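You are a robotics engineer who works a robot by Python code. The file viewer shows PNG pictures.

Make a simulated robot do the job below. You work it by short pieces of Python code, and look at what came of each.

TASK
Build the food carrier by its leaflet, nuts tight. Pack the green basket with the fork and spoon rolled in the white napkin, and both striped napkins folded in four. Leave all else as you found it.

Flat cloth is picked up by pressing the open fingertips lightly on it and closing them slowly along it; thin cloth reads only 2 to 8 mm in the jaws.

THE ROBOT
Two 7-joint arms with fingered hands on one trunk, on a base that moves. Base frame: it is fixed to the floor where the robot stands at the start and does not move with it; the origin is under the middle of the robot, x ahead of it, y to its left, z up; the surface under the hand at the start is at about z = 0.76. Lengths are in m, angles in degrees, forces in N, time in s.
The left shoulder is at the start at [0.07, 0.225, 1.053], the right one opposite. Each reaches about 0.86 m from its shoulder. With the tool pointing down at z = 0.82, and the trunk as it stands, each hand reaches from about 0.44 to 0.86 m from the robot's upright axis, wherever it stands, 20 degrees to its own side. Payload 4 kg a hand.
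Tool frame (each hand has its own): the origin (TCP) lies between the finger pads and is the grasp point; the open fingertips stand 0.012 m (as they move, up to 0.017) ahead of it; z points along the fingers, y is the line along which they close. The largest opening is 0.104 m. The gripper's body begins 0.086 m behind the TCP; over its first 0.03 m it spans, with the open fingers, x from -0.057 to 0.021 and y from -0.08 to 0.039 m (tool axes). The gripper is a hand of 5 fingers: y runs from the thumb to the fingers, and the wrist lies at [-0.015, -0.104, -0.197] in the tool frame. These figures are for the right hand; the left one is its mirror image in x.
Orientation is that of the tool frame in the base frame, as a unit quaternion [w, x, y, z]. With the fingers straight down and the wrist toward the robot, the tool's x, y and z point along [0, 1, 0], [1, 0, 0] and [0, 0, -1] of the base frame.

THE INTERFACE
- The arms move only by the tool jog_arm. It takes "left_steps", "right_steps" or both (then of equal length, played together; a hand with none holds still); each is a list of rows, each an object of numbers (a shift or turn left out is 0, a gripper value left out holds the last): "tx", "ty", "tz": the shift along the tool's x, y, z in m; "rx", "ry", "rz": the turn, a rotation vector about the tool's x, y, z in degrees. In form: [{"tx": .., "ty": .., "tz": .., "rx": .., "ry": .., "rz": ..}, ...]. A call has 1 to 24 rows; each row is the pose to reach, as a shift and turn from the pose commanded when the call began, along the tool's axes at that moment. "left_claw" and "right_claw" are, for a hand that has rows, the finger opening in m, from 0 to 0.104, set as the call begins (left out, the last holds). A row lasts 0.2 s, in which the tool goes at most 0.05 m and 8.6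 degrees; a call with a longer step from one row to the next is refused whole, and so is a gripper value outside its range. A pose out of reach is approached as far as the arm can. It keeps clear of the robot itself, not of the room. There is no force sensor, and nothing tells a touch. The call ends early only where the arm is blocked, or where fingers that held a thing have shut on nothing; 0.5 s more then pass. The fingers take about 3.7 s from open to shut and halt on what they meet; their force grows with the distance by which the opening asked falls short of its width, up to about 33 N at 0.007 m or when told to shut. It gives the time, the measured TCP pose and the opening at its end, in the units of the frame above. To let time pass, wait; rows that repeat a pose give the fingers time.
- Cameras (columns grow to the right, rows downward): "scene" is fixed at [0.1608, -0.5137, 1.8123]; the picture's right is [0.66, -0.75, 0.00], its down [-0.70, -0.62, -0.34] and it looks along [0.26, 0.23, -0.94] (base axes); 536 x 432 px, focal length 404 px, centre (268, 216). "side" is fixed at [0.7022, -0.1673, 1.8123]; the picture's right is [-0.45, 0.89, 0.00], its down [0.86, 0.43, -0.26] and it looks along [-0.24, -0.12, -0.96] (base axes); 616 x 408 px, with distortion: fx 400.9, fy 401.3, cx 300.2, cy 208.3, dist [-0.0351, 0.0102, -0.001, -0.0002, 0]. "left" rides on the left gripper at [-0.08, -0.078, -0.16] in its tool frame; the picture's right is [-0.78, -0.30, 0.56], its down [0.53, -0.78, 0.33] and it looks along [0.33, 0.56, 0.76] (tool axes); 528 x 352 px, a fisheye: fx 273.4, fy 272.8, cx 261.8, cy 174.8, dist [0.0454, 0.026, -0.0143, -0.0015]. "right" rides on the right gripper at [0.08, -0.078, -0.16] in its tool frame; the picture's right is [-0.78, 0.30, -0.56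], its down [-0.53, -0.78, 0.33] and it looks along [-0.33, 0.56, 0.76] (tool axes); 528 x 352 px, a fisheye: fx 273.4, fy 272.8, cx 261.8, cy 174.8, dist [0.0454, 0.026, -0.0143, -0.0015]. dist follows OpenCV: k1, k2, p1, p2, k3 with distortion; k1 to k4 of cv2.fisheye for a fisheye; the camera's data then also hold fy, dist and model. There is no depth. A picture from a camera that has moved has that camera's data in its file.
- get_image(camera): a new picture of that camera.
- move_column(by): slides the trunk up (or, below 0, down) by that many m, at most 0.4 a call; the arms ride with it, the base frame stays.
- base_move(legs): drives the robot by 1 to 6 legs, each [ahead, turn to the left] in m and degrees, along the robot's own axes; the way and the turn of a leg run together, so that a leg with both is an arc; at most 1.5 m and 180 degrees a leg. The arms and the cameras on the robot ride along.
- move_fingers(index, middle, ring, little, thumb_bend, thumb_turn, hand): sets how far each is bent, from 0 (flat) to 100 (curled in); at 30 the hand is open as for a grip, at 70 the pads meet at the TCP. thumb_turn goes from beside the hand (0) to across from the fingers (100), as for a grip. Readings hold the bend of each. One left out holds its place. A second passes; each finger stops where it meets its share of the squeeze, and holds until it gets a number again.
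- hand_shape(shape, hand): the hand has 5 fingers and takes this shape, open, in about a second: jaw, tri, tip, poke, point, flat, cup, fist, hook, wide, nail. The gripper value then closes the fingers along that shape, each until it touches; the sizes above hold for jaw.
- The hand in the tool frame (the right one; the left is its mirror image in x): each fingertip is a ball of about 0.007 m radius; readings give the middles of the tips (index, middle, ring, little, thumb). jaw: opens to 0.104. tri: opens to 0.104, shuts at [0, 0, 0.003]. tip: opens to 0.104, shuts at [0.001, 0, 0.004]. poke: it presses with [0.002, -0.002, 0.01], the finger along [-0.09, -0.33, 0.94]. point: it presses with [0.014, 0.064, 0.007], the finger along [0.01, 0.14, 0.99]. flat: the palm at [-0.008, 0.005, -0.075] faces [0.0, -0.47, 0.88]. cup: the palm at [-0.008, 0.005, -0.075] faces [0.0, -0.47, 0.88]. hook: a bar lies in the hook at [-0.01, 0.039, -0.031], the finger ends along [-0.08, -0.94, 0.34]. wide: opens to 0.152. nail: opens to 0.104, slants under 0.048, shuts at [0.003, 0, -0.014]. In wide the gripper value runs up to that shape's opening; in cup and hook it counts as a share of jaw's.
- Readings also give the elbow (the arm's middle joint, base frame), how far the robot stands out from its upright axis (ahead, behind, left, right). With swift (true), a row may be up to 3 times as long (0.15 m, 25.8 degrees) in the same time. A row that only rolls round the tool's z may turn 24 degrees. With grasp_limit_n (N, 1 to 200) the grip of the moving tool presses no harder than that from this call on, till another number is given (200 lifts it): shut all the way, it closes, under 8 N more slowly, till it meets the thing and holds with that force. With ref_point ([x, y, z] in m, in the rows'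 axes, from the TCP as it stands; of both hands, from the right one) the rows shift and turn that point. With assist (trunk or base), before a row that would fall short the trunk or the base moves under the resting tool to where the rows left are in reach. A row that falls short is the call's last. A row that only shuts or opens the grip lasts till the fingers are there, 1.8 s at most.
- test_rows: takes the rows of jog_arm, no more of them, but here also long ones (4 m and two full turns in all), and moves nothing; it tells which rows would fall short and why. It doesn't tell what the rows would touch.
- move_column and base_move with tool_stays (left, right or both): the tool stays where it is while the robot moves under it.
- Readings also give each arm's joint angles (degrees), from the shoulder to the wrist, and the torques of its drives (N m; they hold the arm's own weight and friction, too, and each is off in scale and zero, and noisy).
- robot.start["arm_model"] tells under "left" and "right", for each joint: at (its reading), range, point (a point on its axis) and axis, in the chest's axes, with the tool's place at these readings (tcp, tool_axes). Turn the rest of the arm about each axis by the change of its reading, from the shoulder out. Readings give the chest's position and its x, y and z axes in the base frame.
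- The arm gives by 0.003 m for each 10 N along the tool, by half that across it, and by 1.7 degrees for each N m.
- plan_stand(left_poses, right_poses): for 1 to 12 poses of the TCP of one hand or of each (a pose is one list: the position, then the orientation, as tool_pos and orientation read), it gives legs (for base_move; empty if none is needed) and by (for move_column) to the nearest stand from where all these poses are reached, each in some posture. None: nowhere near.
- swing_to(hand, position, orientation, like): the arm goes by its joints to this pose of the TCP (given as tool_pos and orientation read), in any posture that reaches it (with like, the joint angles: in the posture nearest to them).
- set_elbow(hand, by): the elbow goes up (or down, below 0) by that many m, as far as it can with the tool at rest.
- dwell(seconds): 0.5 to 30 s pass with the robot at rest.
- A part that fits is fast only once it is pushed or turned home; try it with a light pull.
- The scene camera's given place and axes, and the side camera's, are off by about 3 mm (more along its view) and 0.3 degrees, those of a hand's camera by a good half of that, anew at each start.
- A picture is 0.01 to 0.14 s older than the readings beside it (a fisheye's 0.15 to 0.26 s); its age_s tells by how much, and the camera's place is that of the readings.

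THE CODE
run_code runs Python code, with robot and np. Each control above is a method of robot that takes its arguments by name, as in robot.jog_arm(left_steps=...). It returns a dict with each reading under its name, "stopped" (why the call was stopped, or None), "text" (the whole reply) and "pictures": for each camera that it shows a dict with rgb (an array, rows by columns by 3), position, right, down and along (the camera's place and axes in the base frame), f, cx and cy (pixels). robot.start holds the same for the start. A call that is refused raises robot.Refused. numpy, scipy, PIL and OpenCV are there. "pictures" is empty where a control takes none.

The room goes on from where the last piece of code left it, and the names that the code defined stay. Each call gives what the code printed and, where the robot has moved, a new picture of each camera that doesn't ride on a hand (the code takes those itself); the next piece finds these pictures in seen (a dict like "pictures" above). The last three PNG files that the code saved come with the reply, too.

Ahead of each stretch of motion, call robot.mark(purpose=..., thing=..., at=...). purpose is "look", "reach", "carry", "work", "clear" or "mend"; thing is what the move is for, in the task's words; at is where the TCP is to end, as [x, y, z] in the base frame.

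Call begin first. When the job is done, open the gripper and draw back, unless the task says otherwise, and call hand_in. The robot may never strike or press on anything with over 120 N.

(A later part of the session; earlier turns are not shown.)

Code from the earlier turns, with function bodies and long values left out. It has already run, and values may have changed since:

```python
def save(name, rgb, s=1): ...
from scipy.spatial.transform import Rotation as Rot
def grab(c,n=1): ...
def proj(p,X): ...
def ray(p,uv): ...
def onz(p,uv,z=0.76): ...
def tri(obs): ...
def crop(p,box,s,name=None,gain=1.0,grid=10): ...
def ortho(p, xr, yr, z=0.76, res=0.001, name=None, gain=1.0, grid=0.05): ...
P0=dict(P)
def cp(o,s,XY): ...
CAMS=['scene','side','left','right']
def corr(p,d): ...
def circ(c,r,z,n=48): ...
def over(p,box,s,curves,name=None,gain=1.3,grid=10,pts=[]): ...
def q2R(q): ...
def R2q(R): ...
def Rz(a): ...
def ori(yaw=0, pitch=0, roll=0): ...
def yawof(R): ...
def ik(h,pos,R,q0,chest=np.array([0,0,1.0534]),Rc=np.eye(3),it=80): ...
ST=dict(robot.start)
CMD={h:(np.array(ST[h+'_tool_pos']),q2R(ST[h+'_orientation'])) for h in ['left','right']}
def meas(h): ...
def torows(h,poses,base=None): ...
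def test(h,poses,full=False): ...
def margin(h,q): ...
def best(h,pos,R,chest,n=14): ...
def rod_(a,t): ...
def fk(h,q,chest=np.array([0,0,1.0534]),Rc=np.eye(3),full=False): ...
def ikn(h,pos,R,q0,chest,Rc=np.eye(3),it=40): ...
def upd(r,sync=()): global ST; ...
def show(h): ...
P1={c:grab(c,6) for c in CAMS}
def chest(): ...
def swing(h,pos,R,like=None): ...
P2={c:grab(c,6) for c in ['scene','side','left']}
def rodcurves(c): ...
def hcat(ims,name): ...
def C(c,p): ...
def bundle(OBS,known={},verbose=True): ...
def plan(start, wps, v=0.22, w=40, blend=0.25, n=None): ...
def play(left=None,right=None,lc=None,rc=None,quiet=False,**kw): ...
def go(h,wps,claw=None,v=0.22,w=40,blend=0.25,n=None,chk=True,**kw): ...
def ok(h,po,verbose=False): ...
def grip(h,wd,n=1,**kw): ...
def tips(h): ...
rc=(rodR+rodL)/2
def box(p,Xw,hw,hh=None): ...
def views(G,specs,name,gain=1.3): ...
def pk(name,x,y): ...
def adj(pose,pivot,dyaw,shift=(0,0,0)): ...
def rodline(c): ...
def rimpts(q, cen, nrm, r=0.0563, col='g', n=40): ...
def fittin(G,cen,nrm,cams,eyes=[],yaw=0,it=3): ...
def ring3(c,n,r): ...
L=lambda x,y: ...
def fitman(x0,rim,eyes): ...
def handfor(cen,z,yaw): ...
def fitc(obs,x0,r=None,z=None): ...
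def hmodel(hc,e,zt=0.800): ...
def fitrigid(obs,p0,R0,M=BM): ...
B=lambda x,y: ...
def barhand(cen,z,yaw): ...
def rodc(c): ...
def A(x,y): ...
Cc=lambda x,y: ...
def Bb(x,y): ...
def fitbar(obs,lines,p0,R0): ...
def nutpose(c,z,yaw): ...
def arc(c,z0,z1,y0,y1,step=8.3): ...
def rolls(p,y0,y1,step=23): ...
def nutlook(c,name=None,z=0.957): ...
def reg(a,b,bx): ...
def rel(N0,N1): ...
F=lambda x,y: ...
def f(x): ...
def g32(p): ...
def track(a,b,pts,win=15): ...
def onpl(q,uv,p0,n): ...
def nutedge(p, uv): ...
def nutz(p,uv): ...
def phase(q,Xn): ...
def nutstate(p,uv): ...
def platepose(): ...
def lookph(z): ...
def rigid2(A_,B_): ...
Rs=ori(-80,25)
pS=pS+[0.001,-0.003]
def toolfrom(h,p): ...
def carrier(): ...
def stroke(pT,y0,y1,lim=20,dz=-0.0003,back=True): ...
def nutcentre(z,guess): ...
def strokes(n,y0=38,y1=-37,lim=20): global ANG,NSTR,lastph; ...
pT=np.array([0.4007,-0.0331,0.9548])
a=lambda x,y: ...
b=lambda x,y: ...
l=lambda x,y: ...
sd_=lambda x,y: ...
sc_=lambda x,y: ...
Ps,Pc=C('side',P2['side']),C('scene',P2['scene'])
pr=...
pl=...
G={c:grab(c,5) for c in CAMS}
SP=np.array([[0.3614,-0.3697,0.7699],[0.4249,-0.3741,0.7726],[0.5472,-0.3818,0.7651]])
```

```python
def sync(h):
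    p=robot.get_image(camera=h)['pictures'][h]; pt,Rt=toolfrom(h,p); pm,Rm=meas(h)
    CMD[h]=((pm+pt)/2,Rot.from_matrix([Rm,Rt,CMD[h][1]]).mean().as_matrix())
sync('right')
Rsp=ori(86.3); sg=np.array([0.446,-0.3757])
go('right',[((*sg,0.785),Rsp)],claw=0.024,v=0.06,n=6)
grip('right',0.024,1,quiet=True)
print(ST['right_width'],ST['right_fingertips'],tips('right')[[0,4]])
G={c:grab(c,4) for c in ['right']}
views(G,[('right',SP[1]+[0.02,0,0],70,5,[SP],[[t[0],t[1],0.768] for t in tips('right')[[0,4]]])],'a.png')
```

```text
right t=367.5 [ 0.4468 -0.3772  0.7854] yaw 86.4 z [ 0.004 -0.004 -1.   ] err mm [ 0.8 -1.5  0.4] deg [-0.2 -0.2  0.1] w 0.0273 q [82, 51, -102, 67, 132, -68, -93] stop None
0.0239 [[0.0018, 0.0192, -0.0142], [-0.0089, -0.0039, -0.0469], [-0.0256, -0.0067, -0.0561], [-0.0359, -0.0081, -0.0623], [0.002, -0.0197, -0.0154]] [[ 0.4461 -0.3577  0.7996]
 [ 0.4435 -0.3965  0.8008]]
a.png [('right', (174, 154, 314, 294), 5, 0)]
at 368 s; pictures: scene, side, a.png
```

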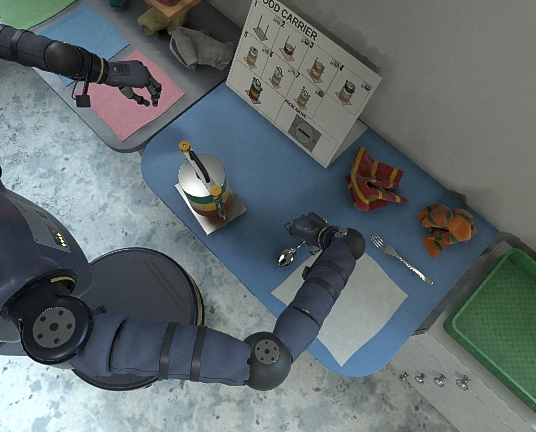

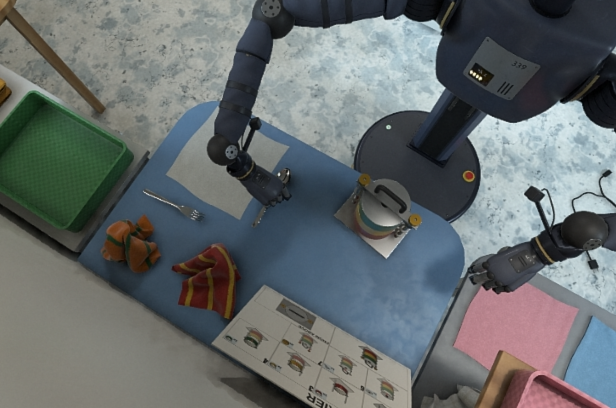

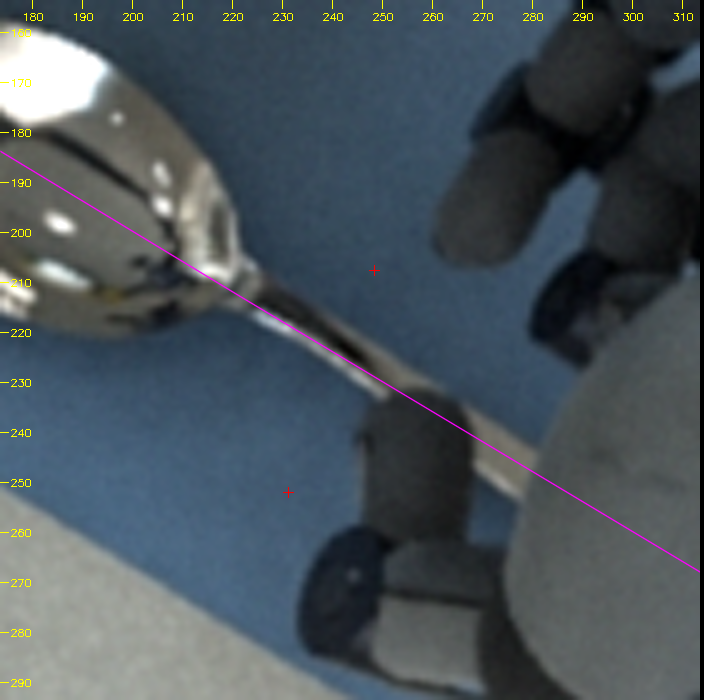

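```python
G={c:grab(c,3) for c in ['scene','side','right']}
save('a.png',G['scene']['rgb'],2); save('b.png',G['side']['rgb'],2); save('c.png',G['right']['rgb'],2)
show('right'); show('left'); print(tips('right')); print(CMD['right'])
```

```text
right t=368.1 [ 0.4468 -0.377   0.7854] yaw 86.4 z [ 0.004 -0.002 -1.   ] err mm [ 0.8 -1.3  0.4] deg [-0.1 -0.2  0.1] w 0.0239 q [82, 51, -102, 67, 132, -68, -93] stop None
left t=368.1 [0.4397 0.1408 0.93  ] yaw -34.9 z [ 0.145 -0.102 -0.984] err mm [-0.3  0.8 -0. ] deg [-0.1 -0.2  0.1] w 0.0036 q [85, 74, -88, 132, 57, -51, 43] stop None
[[ 0.4461 -0.3577  0.7996]
 [ 0.4553 -0.3813  0.8323]
 [ 0.4717 -0.3852  0.8416]
 [ 0.4819 -0.3872  0.8479]
 [ 0.4435 -0.3965  0.8008]]
(array([ 0.446 , -0.3757,  0.785 ]), array([[-0.9979,  0.0645, -0.    ],
       [ 0.0645,  0.9979, -0.    ],
       [-0.    , -0.    , -1.    ]]))
at 368 s; pictures: a.png, b.png, c.png
```

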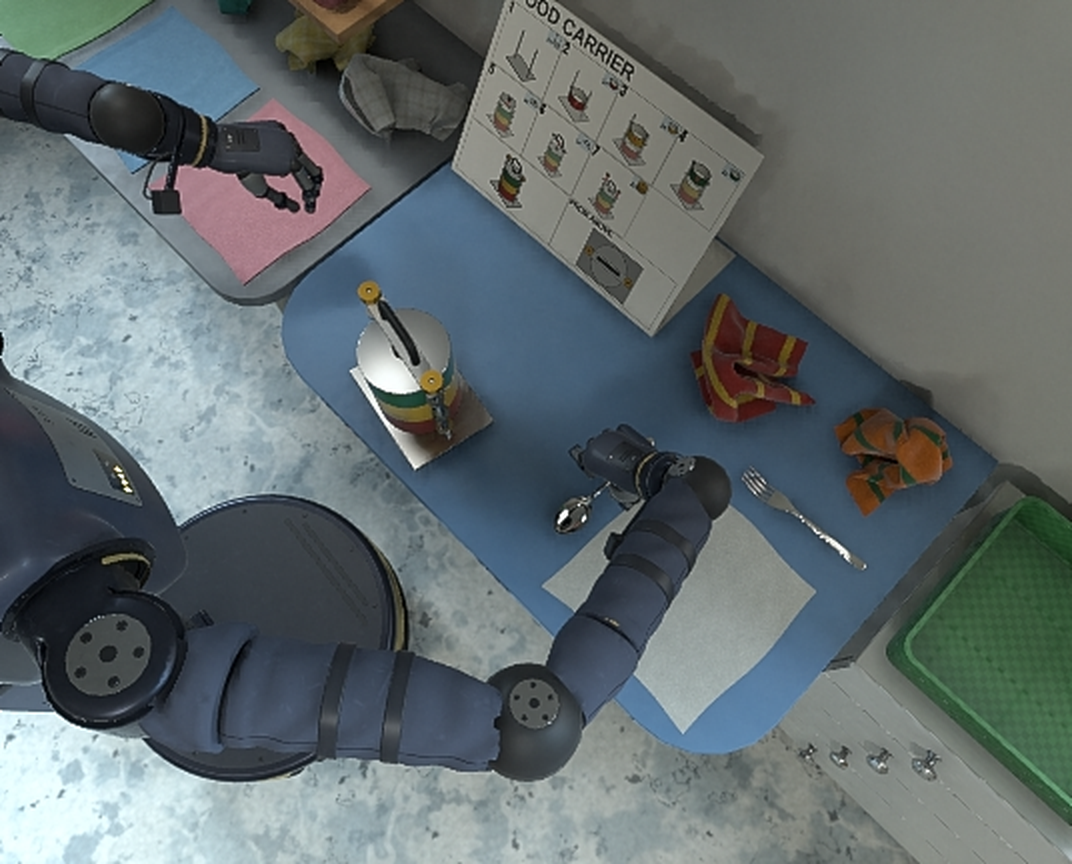

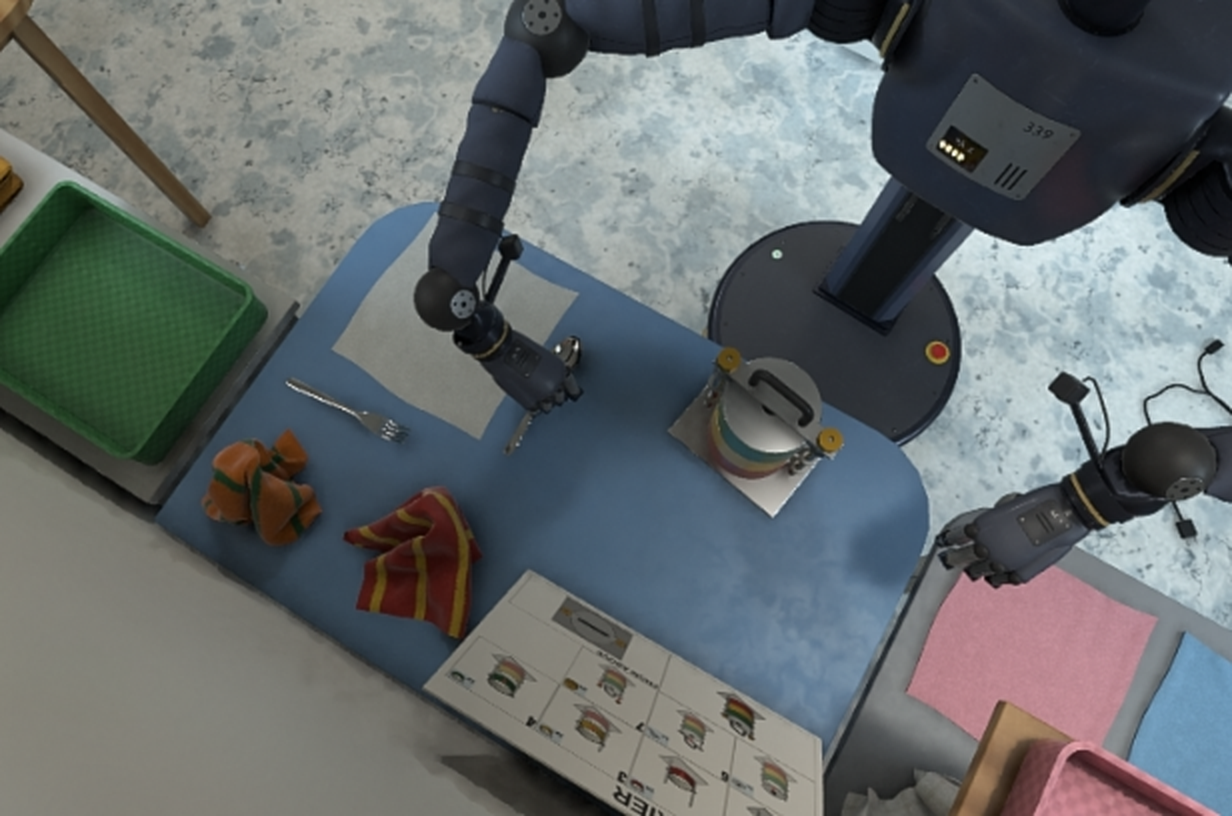

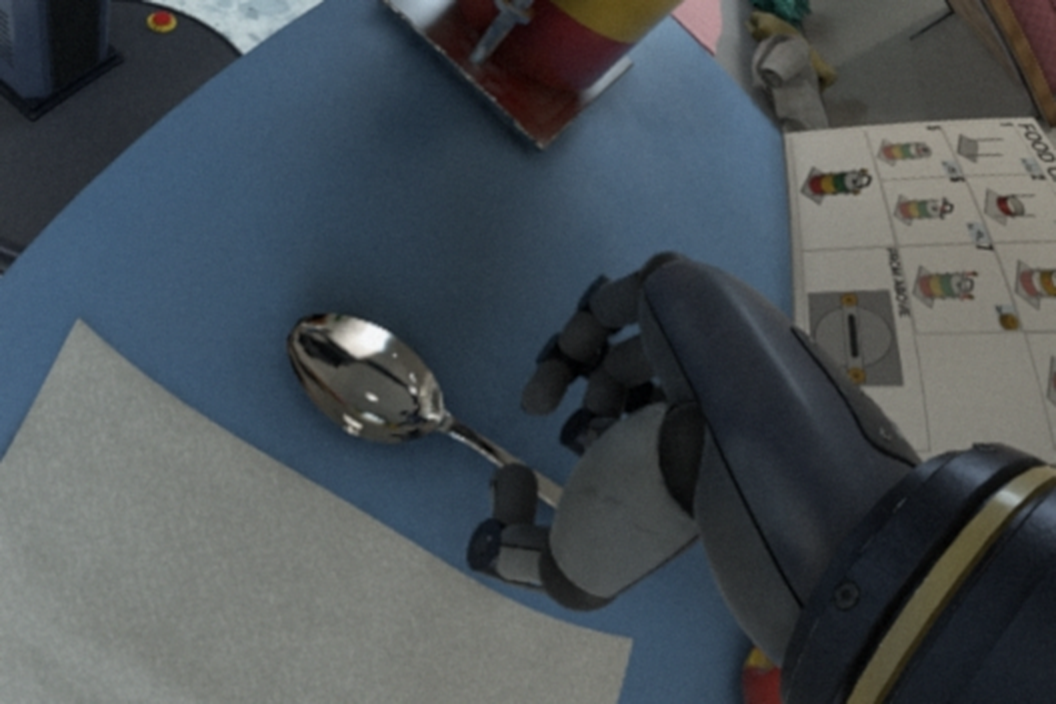

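```python
p,R=CMD['right']
robot.mark(purpose='reach',thing='spoon',at=[0.446,-0.3752,0.755])
go('right',[([0.446,-0.3748,0.762],R,0.08),([0.446,-0.3748,0.755],R,0.03)])
print(tips('right')[[0,4]])
grip('right',0.0,n=1,grasp_limit_n=10)
print(tips('right')[[0,4]])
G={c:grab(c,3) for c in ['right']}
save('c.png',G['right']['rgb'],2)
```

```text
right t=369.2 [ 0.4465 -0.3757  0.7554] yaw 86.4 z [ 0.004 -0.004 -1.   ] err mm [ 0.5 -0.9  0.4] deg [-0.2 -0.2  0.1] w 0.0231 q [79, 49, -104, 64, 134, -66, -96] stop None
[[ 0.4458 -0.3564  0.7695]
 [ 0.4432 -0.3952  0.7709]]
right t=371.5 [ 0.4465 -0.376   0.7548] yaw 86.4 z [ 0.004 -0.004 -1.   ] err mm [ 0.5 -1.2 -0.2] deg [-0.2 -0.2  0.1] w 0.0 q [79, 49, -104, 64, 134, -66, -96] stop None
[[ 0.4408 -0.3736  0.7683]
 [ 0.4436 -0.3832  0.7707]]
at 372 s; pictures: scene, side, c.png
```

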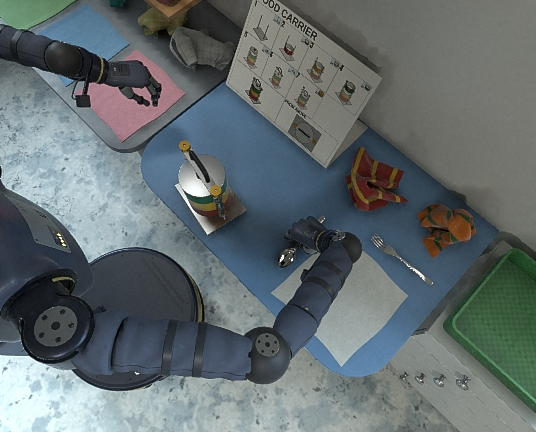

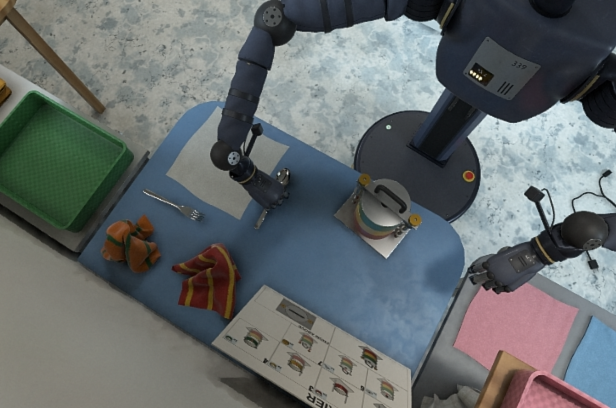

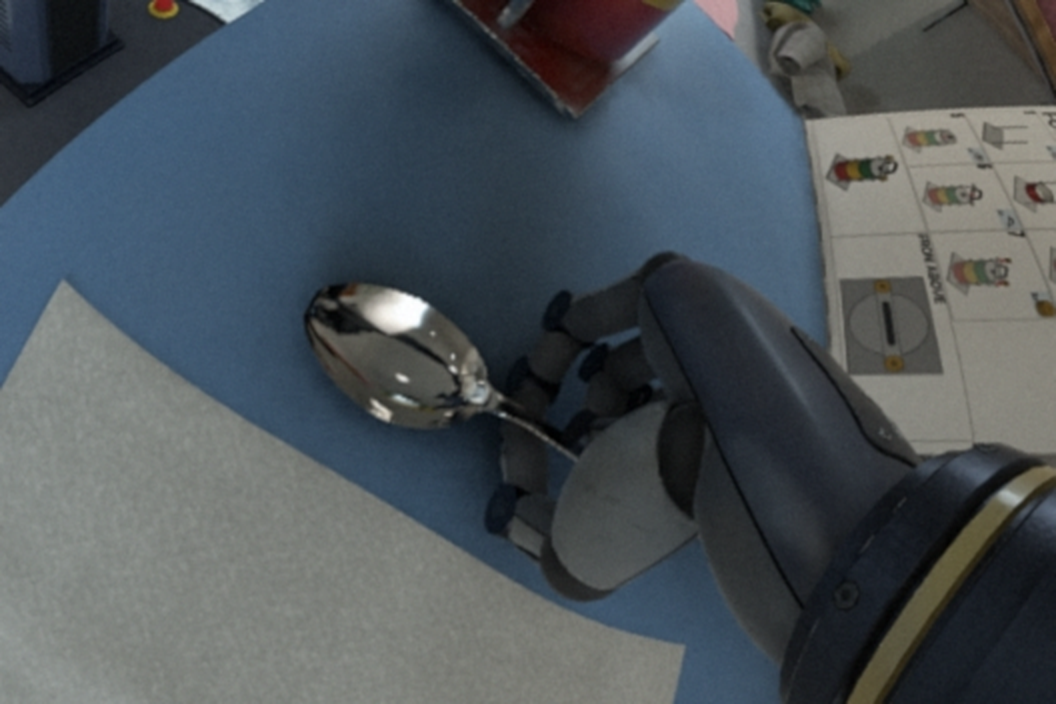

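```python
G={c:grab(c,6) for c in ['scene','side','right']}
X=np.array([0.445,-0.376,0.772])
views(G,[('right',X,70,5),('scene',X,45,6),('side',X,50,6)],'a.png',gain=1.6)
print(ST.get('right_fingers'), [k for k in ST.keys()])
```

```text
a.png [('right', (197, 150, 337, 290), 5, 0), ('scene', (256, 199, 346, 289), 6, 704), ('side', (222, 143, 322, 243), 6, 1248)]
None ['stopped', 'text', 'clock', 'left_tool_pos', 'left_orientation', 'left_width', 'left_shape', 'left_bend', 'left_fingertips', 'left_joint angles', 'left_joint torques', 'left_elbow', 'right_tool_pos', 'right_orientation', 'right_width', 'right_shape', 'right_bend', 'right_fingertips', 'right_joint angles', 'right_joint torques', 'right_elbow', 'trunk travel left (down, up)', 'robot x, y, heading', 'stands out', 'chest position', 'chest axes', 'pictures', 'arm_model', "right joints allow a turn about the tool's z of", "left joints allow a turn about the tool's z of", 'stopped in row 17 (left hand)', 'stopped in row 9 (left hand)']
at 372 s; pictures: a.png
```

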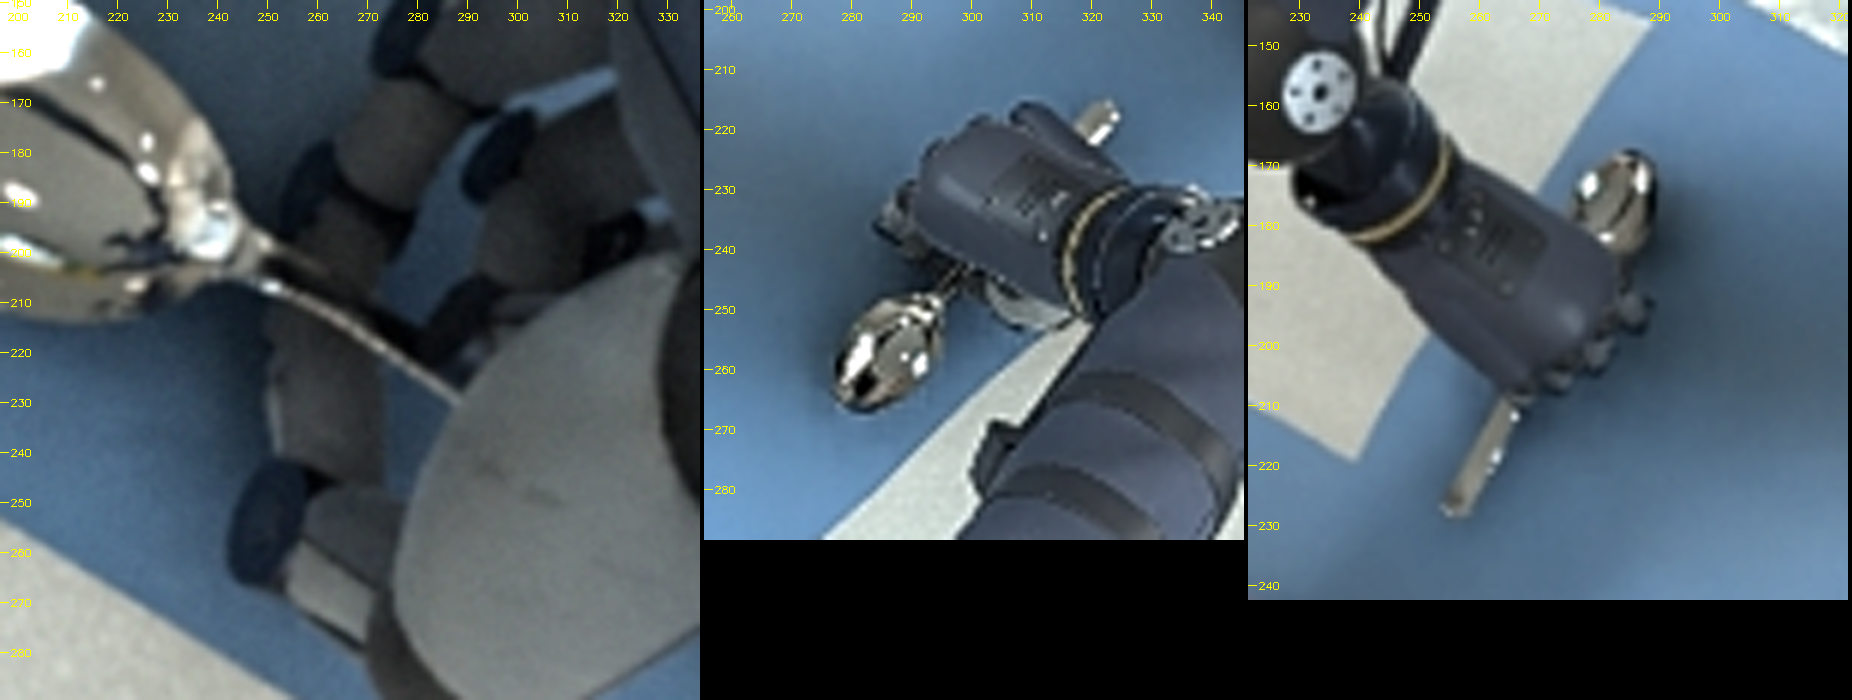

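```python
p,R=CMD['right']
robot.mark(purpose='mend',thing='spoon',at=[0.446,-0.375,0.79])
grip('right',0.026,n=1,grasp_limit_n=30)
go('right',[([0.444,-0.375,0.792],R,0.10)])
upd(robot.hand_shape(shape='tri',hand='right'))
show('right'); print(tips('right'))
G={c:grab(c,5) for c in ['scene','side','right']}
X=np.array([0.445,-0.376,0.772])
views(G,[('right',X,110,3),('scene',X,45,6),('side',X,50,6)],'a.png',gain=1.6)
```

```text
right t=372.7 [ 0.4466 -0.376   0.755 ] yaw 86.4 z [ 0.004 -0.004 -1.   ] err mm [ 0.6 -1.2  0. ] deg [-0.2 -0.2  0.1] w 0.0265 q [79, 49, -104, 64, 134, -66, -96] stop None
right t=374.0 [ 0.4442 -0.3765  0.7923] yaw 86.4 z [ 0.004 -0.004 -1.   ] err mm [ 0.2 -1.5  0.3] deg [-0.2 -0.2  0.1] w 0.0257 q [82, 52, -102, 68, 132, -68, -92] stop None
right t=374.9 [ 0.4442 -0.3764  0.7923] yaw 86.4 z [ 0.004 -0.004 -1.   ] err mm [ 0.2 -1.4  0.3] deg [-0.2 -0.2  0.1] w 0.0985 q [82, 52, -102, 68, 132, -68, -92] stop None
[[ 0.4405 -0.3168  0.7891]
 [ 0.4576 -0.321   0.7884]
 [ 0.4678 -0.3846  0.8476]
 [ 0.4807 -0.3862  0.854 ]
 [ 0.4399 -0.4355  0.7905]]
a.png [('right', (131, 120, 351, 340), 3, 0), ('scene', (256, 199, 346, 289), 6, 664), ('side', (222, 143, 322, 243), 6, 1208)]
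at 375 s; pictures: scene, side, a.png
```

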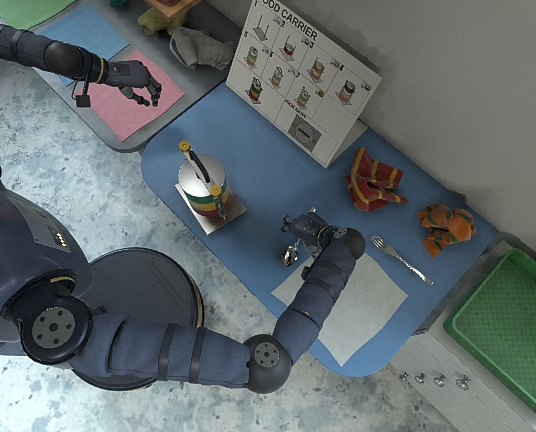

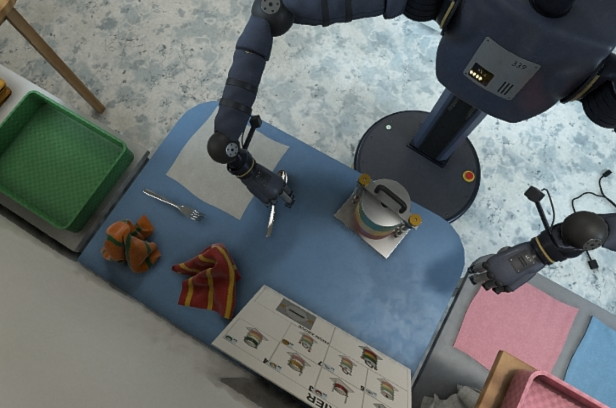

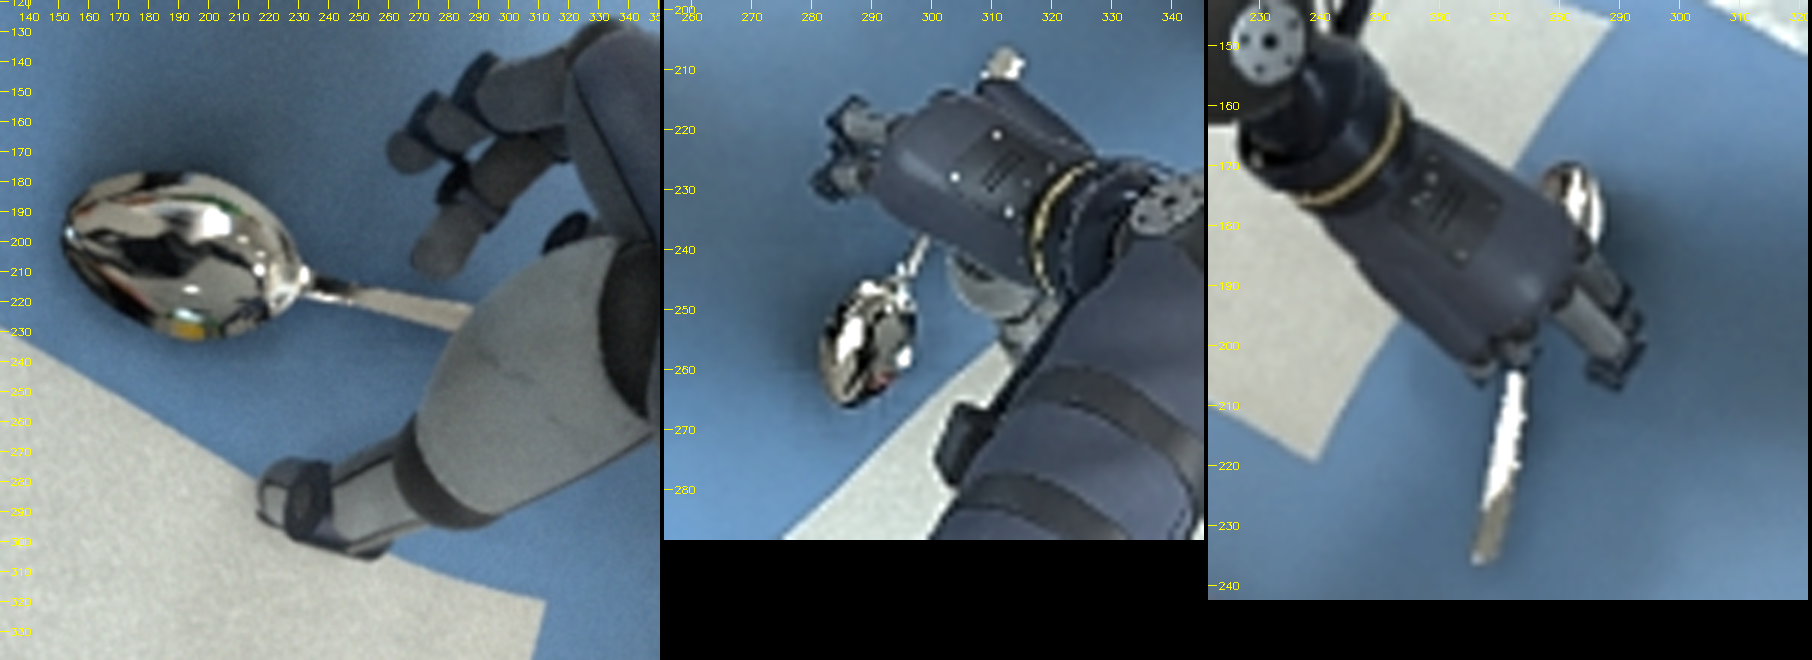

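```python
G={c:grab(c,5) for c in ['scene','side','right']}
X=np.array([0.445,-0.376,0.772])
views(G,[('right',X,110,3),('scene',X,45,6),('side',X,50,6)],'a.png',gain=1.6)
qs={c:C(c,G[c]) for c in G}
print('end',tri([(qs['scene'],(313.5,207.3)),(qs['side'],(267.2,236))]))
print('tip',tri([(qs['scene'],(286,266)),(qs['side'],(281.5,169.8)),(qs['right'],(152,198))]))
print('neck',tri([(qs['scene'],(295.7,244.5)),(qs['right'],(232,214))]))
print('h',onz(qs['right'],(285,225),0.772))
```

```text
a.png [('right', (131, 120, 351, 340), 3, 0), ('scene', (256, 199, 346, 289), 6, 664), ('side', (222, 143, 322, 243), 6, 1208)]
end (array([ 0.5533, -0.334 ,  0.7613]), [0.02, 0.02])
tip (array([ 0.3733, -0.3848,  0.7714]), [0.47, 0.55, 0.8])
neck (array([ 0.4346, -0.367 ,  0.7708]), [0.32, 1.1])
h [ 0.4835 -0.3537  0.772 ]
at 375 s; pictures: a.png
```

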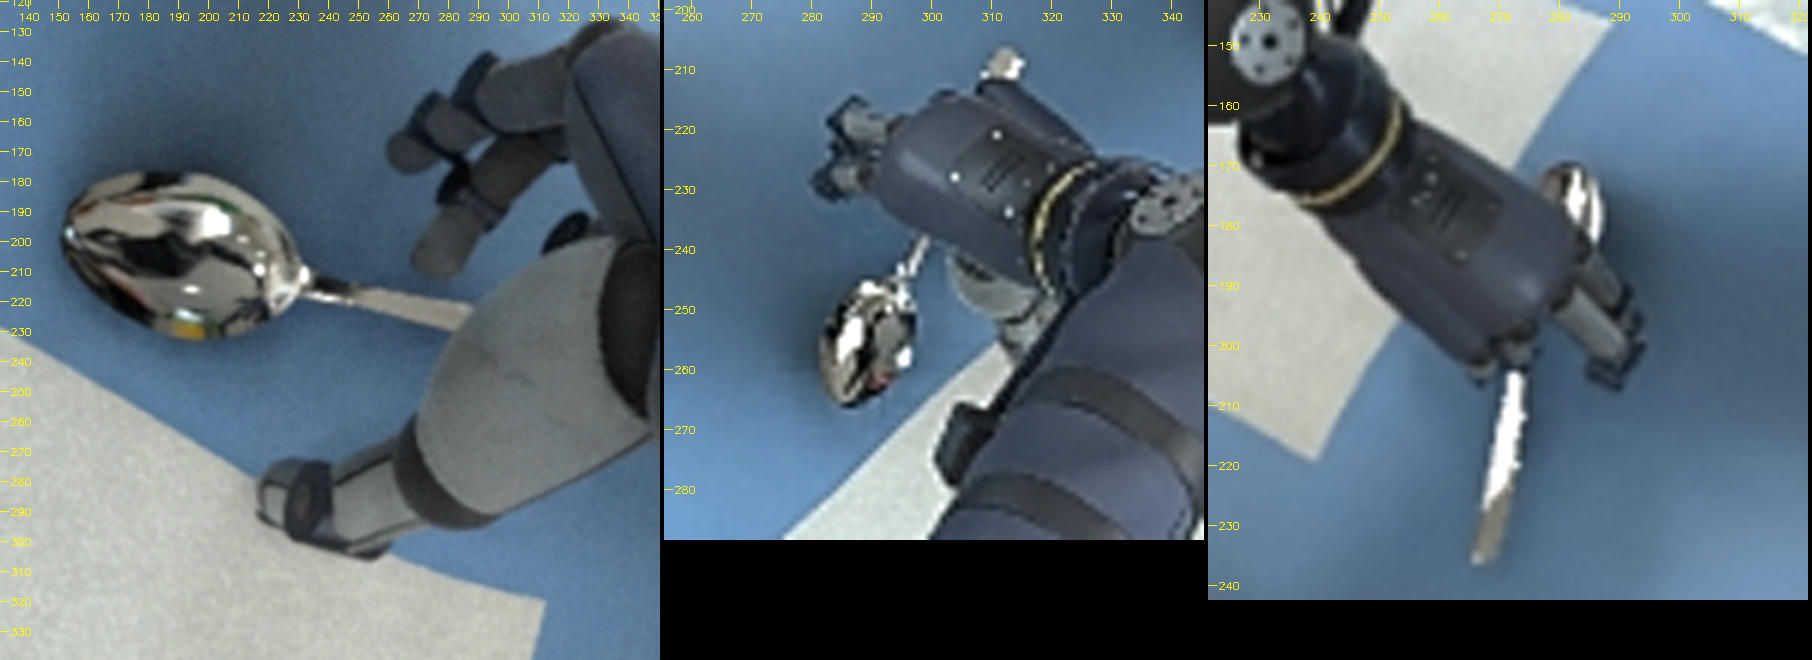

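```python
R=ori(105.8)
robot.mark(purpose='reach',thing='spoon',at=[0.4555,-0.3612,0.775])
go('right',[([0.4555,-0.3605,0.795],R)],claw=0.022,n=13)
print(tips('right')[[0,1,4]]); print(ST['right_fingertips'])
G={c:grab(c,3) for c in ['right']}
t=tips('right')
views(G,[('right',X,110,4,[np.array([[0.3733,-0.3848,0.7714],[0.4346,-0.367,0.7708],[0.4835,-0.3537,0.772]])],[[*t[0][:2],0.771],[*t[1][:2],0.771],[*t[4][:2],0.771]])],'a.png',gain=1.6)
```

```text
right t=377.6 [ 0.4561 -0.3614  0.7947] yaw 105.9 z [ 0.    -0.002 -1.   ] err mm [ 0.6 -0.9 -0.3] deg [-0.1 -0.   0.1] w 0.0216 q [83, 42, -103, 56, 132, -82, -108] stop None
[[ 0.4425 -0.3471  0.7904]
 [ 0.4597 -0.3417  0.7909]
 [ 0.4617 -0.3797  0.7918]]
[[0.0092, 0.0175, 0.0043], [-0.0089, 0.018, 0.0038], [-0.0243, -0.0069, -0.0552], [-0.0366, -0.0085, -0.0622], [-0.0004, -0.0191, 0.0029]]
a.png [('right', (107, 125, 327, 345), 4, 0)]
at 378 s; pictures: scene, side, a.png
```

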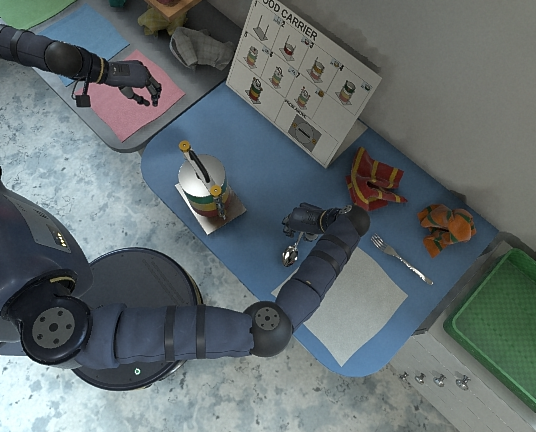

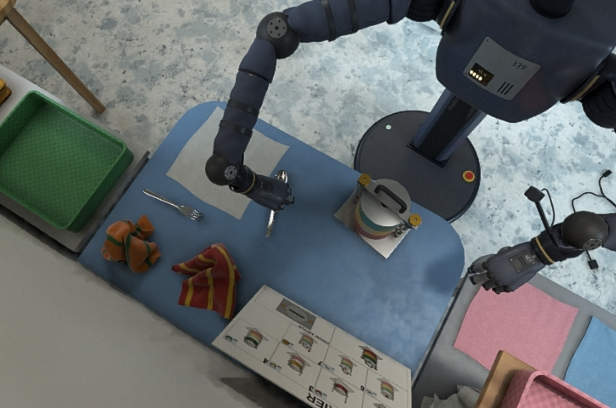

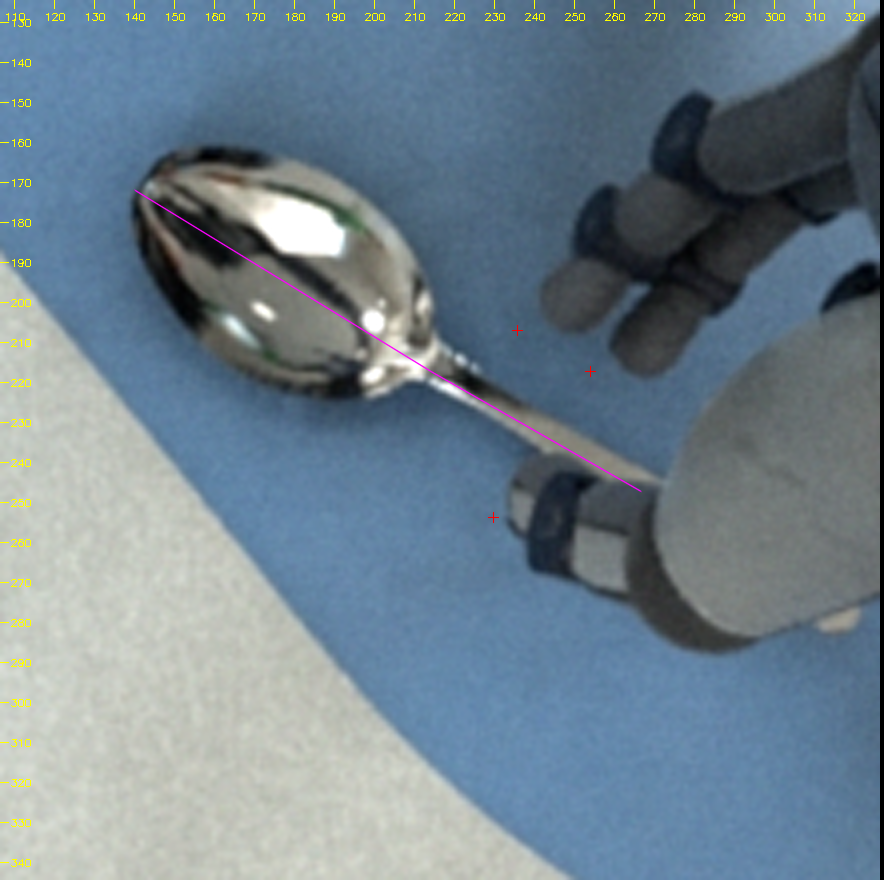

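```python
q0=qs['right']; q1=C('right',G['right'])
def edgepts(q,us,v0,v1):
    im=q['rgb'].astype(float)
    out=[]
    for u in us:
        col=im[v0:v1,u]; d=col[:,0]-col[:,2]
        out.append((u,np.round(d).astype(int).tolist()))
    return out
for u,d in edgepts(q0,[255,265,275],210,234): print(u,d)
for u,d in edgepts(q1,[230,238,246],218,242): print(u,d)
print(q0['position'],q1['position'])
```

```text
255 [-28, -29, -28, -27, -22, -14, -5, 4, 8, 9, 9, 6, -1, -12, -21, -26, -26, -28, -29, -28, -29, -31, -30, -31]
265 [-25, -26, -24, -26, -25, -23, -19, -10, 0, 7, 9, 9, 9, 8, 5, -3, -12, -21, -26, -27, -28, -27, -28, -28]
275 [-7, -9, -12, -17, -21, -24, -24, -23, -19, -11, 0, 6, 8, 9, 11, 10, 7, 4, -7, -15, -22, -27, -28, -29]
230 [-32, -27, -19, -12, -5, -2, 4, 4, 4, 0, -6, -13, -22, -26, -32, -33, -33, -34, -35, -36, -37, -38, -37, -38]
238 [-33, -33, -33, -33, -33, -31, -25, -16, -6, 1, 6, 8, 10, 8, 6, -1, -9, -16, -21, -24, -24, -20, -16, -13]
246 [-33, -33, -32, -34, -33, -31, -31, -32, -31, -30, -28, -20, -9, 2, 5, 7, 8, 8, 6, 2, -3, -8, -11, -12]
[ 0.3594 -0.4477  0.9531] [ 0.4009 -0.4568  0.9557]
at 378 s; pictures: none, as the robot has not moved
```

```python
A0=[(255,219.0),(265,221.3),(275,223.8)]; A1=[(230,224.9),(238,229.8),(246,234.7)]
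for z in [0.765,0.77,0.775,0.78]:
    a=np.array([onz(q0,u,z) for u in A0]); b=np.array([onz(q1,u,z) for u in A1])
    n=np.array([-np.sin(np.radians(15.8)),np.cos(np.radians(15.8))]); d=np.array([n[1],-n[0]]); o=np.array([0.4561,-0.3614])
    print(z,np.round((a[:,:2]-o)@n*1e3,1),np.round((a[:,:2]-o)@d*1e3,1),np.round((b[:,:2]-o)@n*1e3,1),np.round((b[:,:2]-o)@d*1e3,1))
```

```text
0.765 [2.5 2.1 1.5] [ 2.  12.2 22.8] [4.1 3.9 3.6] [-5.8  2.2 10.4]
0.77 [ 0.9  0.5 -0. ] [-1.2  8.7 19.1] [2.  1.8 1.5] [-7.7  0.1  8.1]
0.775 [-0.7 -1.  -1.6] [-4.3  5.3 15.4] [-0.1 -0.3 -0.6] [-9.6 -2.   5.7]
0.78 [-2.3 -2.6 -3.1] [-7.5  1.9 11.7] [-2.3 -2.5 -2.7] [-11.5  -4.2   3.4]
at 378 s; pictures: none, as the robot has not moved
```

```python
go('right',[([0.4555,-0.3603,0.777],R,0.06)])
grip('right',0.0,n=1,grasp_limit_n=12)
print(tips('right')[[0,1,4]]); print(ST['right_fingertips'])
G={c:grab(c,3) for c in ['right']}
views(G,[('right',X,110,4)],'a.png',gain=1.6)
```

```text
right t=378.5 [ 0.4557 -0.3619  0.7768] yaw 105.9 z [-0.002 -0.    -1.   ] err mm [ 0.2 -1.6 -0.2] deg [-0.   0.1  0.1] w 0.0216 q [80, 41, -102, 54, 132, -81, -110] stop None
right t=380.2 [ 0.4559 -0.3618  0.7772] yaw 105.9 z [-0.002 -0.002 -1.   ] err mm [ 0.4 -1.5  0.2] deg [-0.1  0.1  0.1] w 0.0029 q [81, 41, -102, 54, 132, -81, -110] stop None
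[[ 0.4458 -0.361   0.7735]
 [ 0.4627 -0.3562  0.7745]
 [ 0.4563 -0.3654  0.7772]]
[[0.0095, 0.0035, 0.0037], [-0.0081, 0.0035, 0.0027], [-0.0251, -0.0069, -0.0596], [-0.0367, -0.007, -0.0681], [0.0006, -0.0036, 0.0]]
a.png [('right', (119, 121, 339, 341), 4, 0)]
at 380 s; pictures: scene, side, a.png
```

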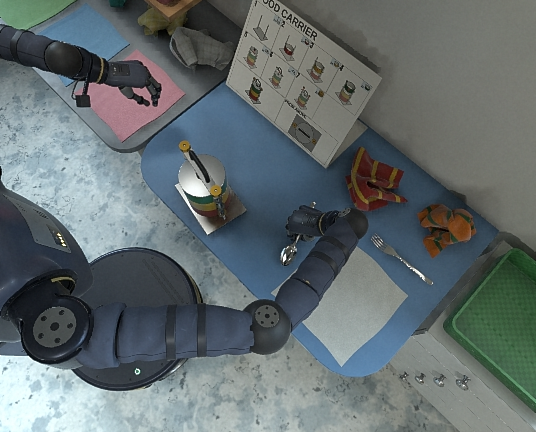

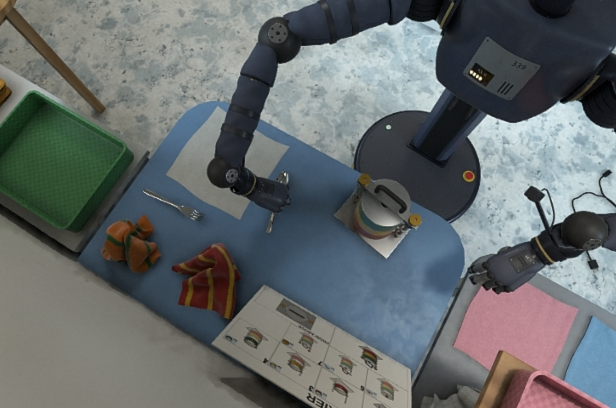

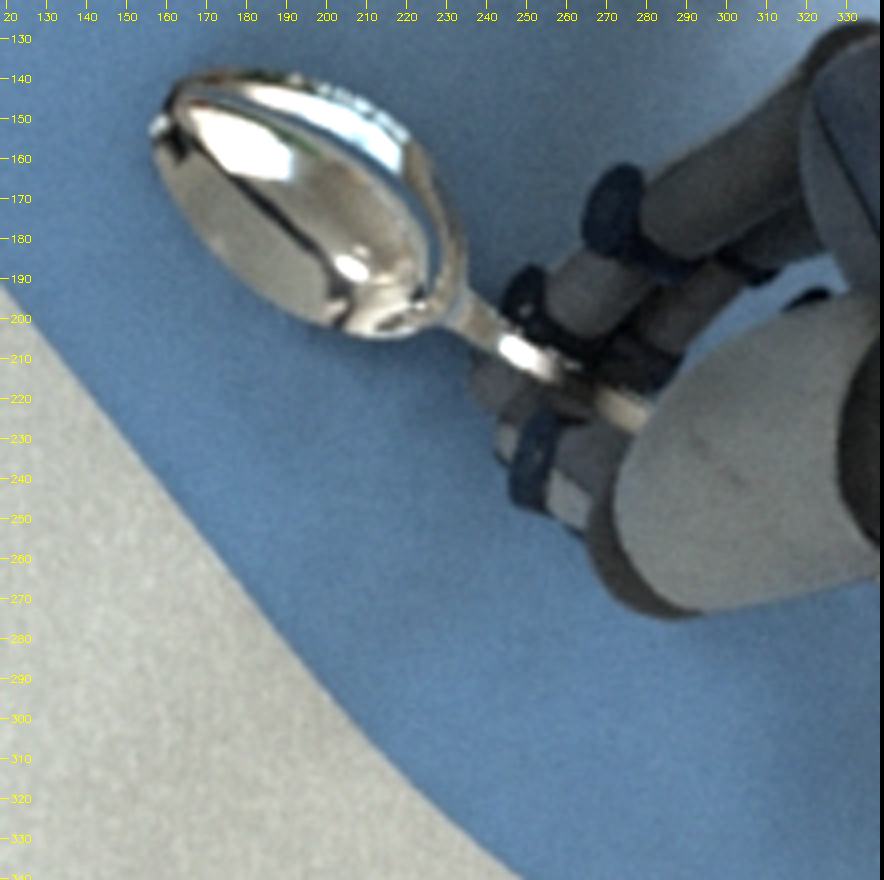

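```python
robot.mark(purpose='carry',thing='spoon',at=[0.45,-0.53,0.78])
go('right',[([0.4555,-0.3603,0.797],R,0.04)])
print(ST['right_fingertips'])
G={c:grab(c,4) for c in ['scene','side','right']}
X=np.array([0.455,-0.361,0.795])
views(G,[('right',X,110,3),('scene',X,45,6),('side',X,50,6)],'a.png',gain=1.6)
```

```text
right t=381.5 [ 0.4556 -0.3616  0.7967] yaw 105.9 z [ 0.    -0.002 -1.   ] err mm [ 0.1 -1.3 -0.3] deg [-0.1 -0.   0.1] w 0.0 q [82, 42, -101, 57, 131, -82, -108] stop None
[[0.0086, 0.0035, 0.0038], [-0.0101, 0.002, 0.0033], [-0.025, -0.0071, -0.0613], [-0.0356, -0.0081, -0.0664], [0.0003, -0.0029, 0.0021]]
a.png [('right', (142, 115, 362, 335), 3, 0), ('scene', (254, 190, 344, 280), 6, 664), ('side', (224, 146, 324, 246), 6, 1208)]
at 382 s; pictures: scene, side, a.png
```

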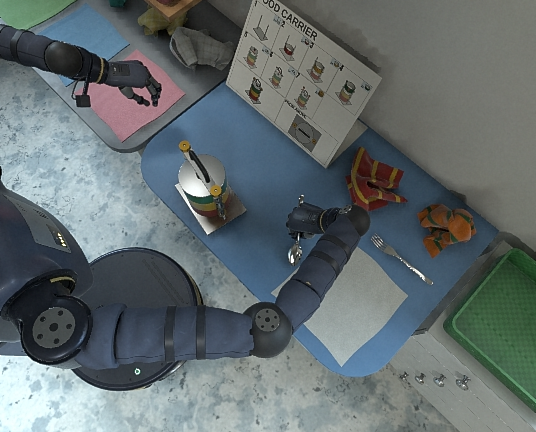

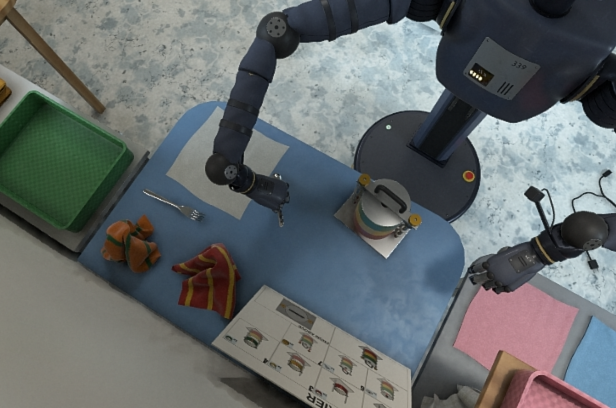

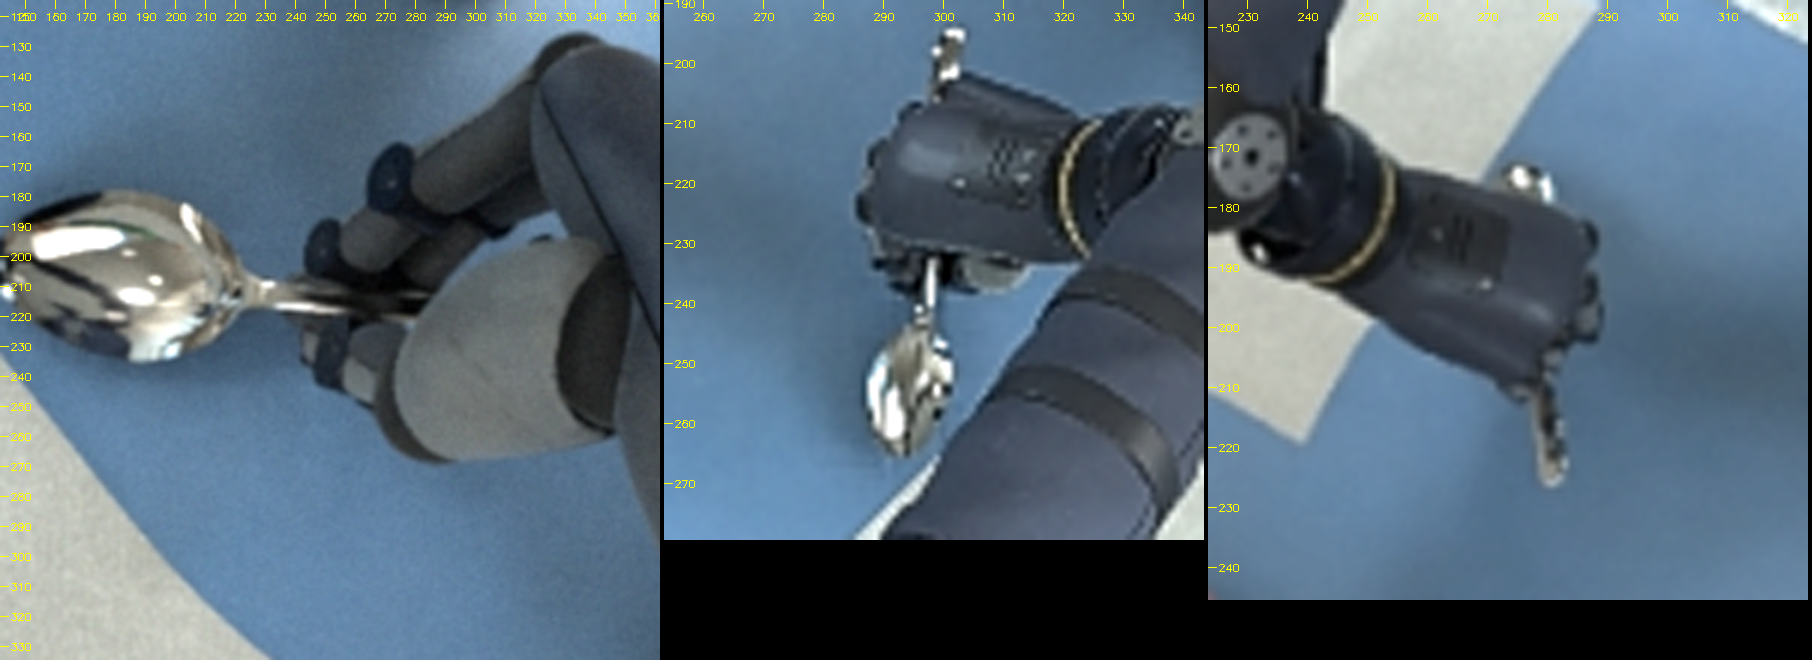

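```python
qs={c:C(c,G[c]) for c in G}
print('end',tri([(qs['scene'],(301.5,194.5)),(qs['side'],(281,226))]))
print('tip',tri([(qs['scene'],(292.7,265)),(qs['side'],(275,173.3)),(qs['right'],(139,204))]))
print('neck',tri([(qs['scene'],(296.7,242.5)),(qs['right'],(223,212))]))
print(tips('right')); print(ST['right_bend']); print(ST['text'])
save('b.png',G['right']['rgb'],2)
```

```text
end (array([ 0.5284, -0.3021,  0.8465]), [0.23, 0.24])
tip (array([ 0.3882, -0.3972,  0.7637]), [0.36, 0.42, 1.81])
neck (array([ 0.434 , -0.3693,  0.794 ]), [0.48, 1.82])
[[ 0.4464 -0.3606  0.7929]
 [ 0.4648 -0.3569  0.7934]
 [ 0.4816 -0.3615  0.858 ]
 [ 0.492  -0.3595  0.8631]
 [ 0.4561 -0.3645  0.7946]]
[70.0, 72.0, 99.0, 100.0, 72.0, 100.0]
clock: 381.5
left_tool_pos: [0.4397, 0.1407, 0.93]
left_orientation: [0.079, 0.883, 0.461, 0.041]
left_width: 0.0036
left_shape: tri
left_bend: [68.0, 69.0, 95.0, 96.0, 68.0, 100.0]
left_fingertips: [[-0.0088, 0.0097, 0.0043], [0.0084, 0.0091, 0.0038], [0.025, -0.0068, -0.056], [0.036, -0.0078, -0.0623], [-0.0004, -0.01, 0.0028]]
left_joint angles: [85.0, 73.6, -87.8, 132.4, 57.0, -50.7, 43.3]
left_joint torques: [7.53, 0.23, 5.18, 0.4, -0.51, 0.99, 0.06]
left_elbow: [0.195, 0.509, 1.112]
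right_tool_pos: [0.4556, -0.3616, 0.7967]
right_orientation: [0.0, -0.138, 0.99, -0.001]
right_width: 0.0
right_shape: tri
right_bend: [70.0, 72.0, 99.0, 100.0, 72.0, 100.0]
right_fingertips: [[0.0086, 0.0035, 0.0038], [-0.0101, 0.002, 0.0033], [-0.025, -0.0071, -0.0613], [-0.0356, -0.0081, -0.0664], [0.0003, -0.0029, 0.0021]]
right_joint angles: [82.3, 42.3, -101.4, 56.6, 131.2, -82.2, -107.9]
right_joint torques: [18.64, 1.18, 5.77, -0.24, 0.72, -0.37, 0.06]
right_elbow: [0.201, -0.47, 1.0831]
right joints allow a turn about the tool's z of: [70.0, -80.0]
trunk travel left (down, up): [-0.616, 0.324]
robot x, y, heading: [-0.062, 0.0077, -8.1]
stands out: [0.66, 0.27, 0.6, 0.5]
chest position: [-0.0597, 0.0039, 1.1213]
chest axes: [[0.9902, -0.1396, -0.0002], [0.1396, 0.9902, 0.0], [0.0002, -0.0001, 1.0]]
at 382 s; pictures: b.png
```

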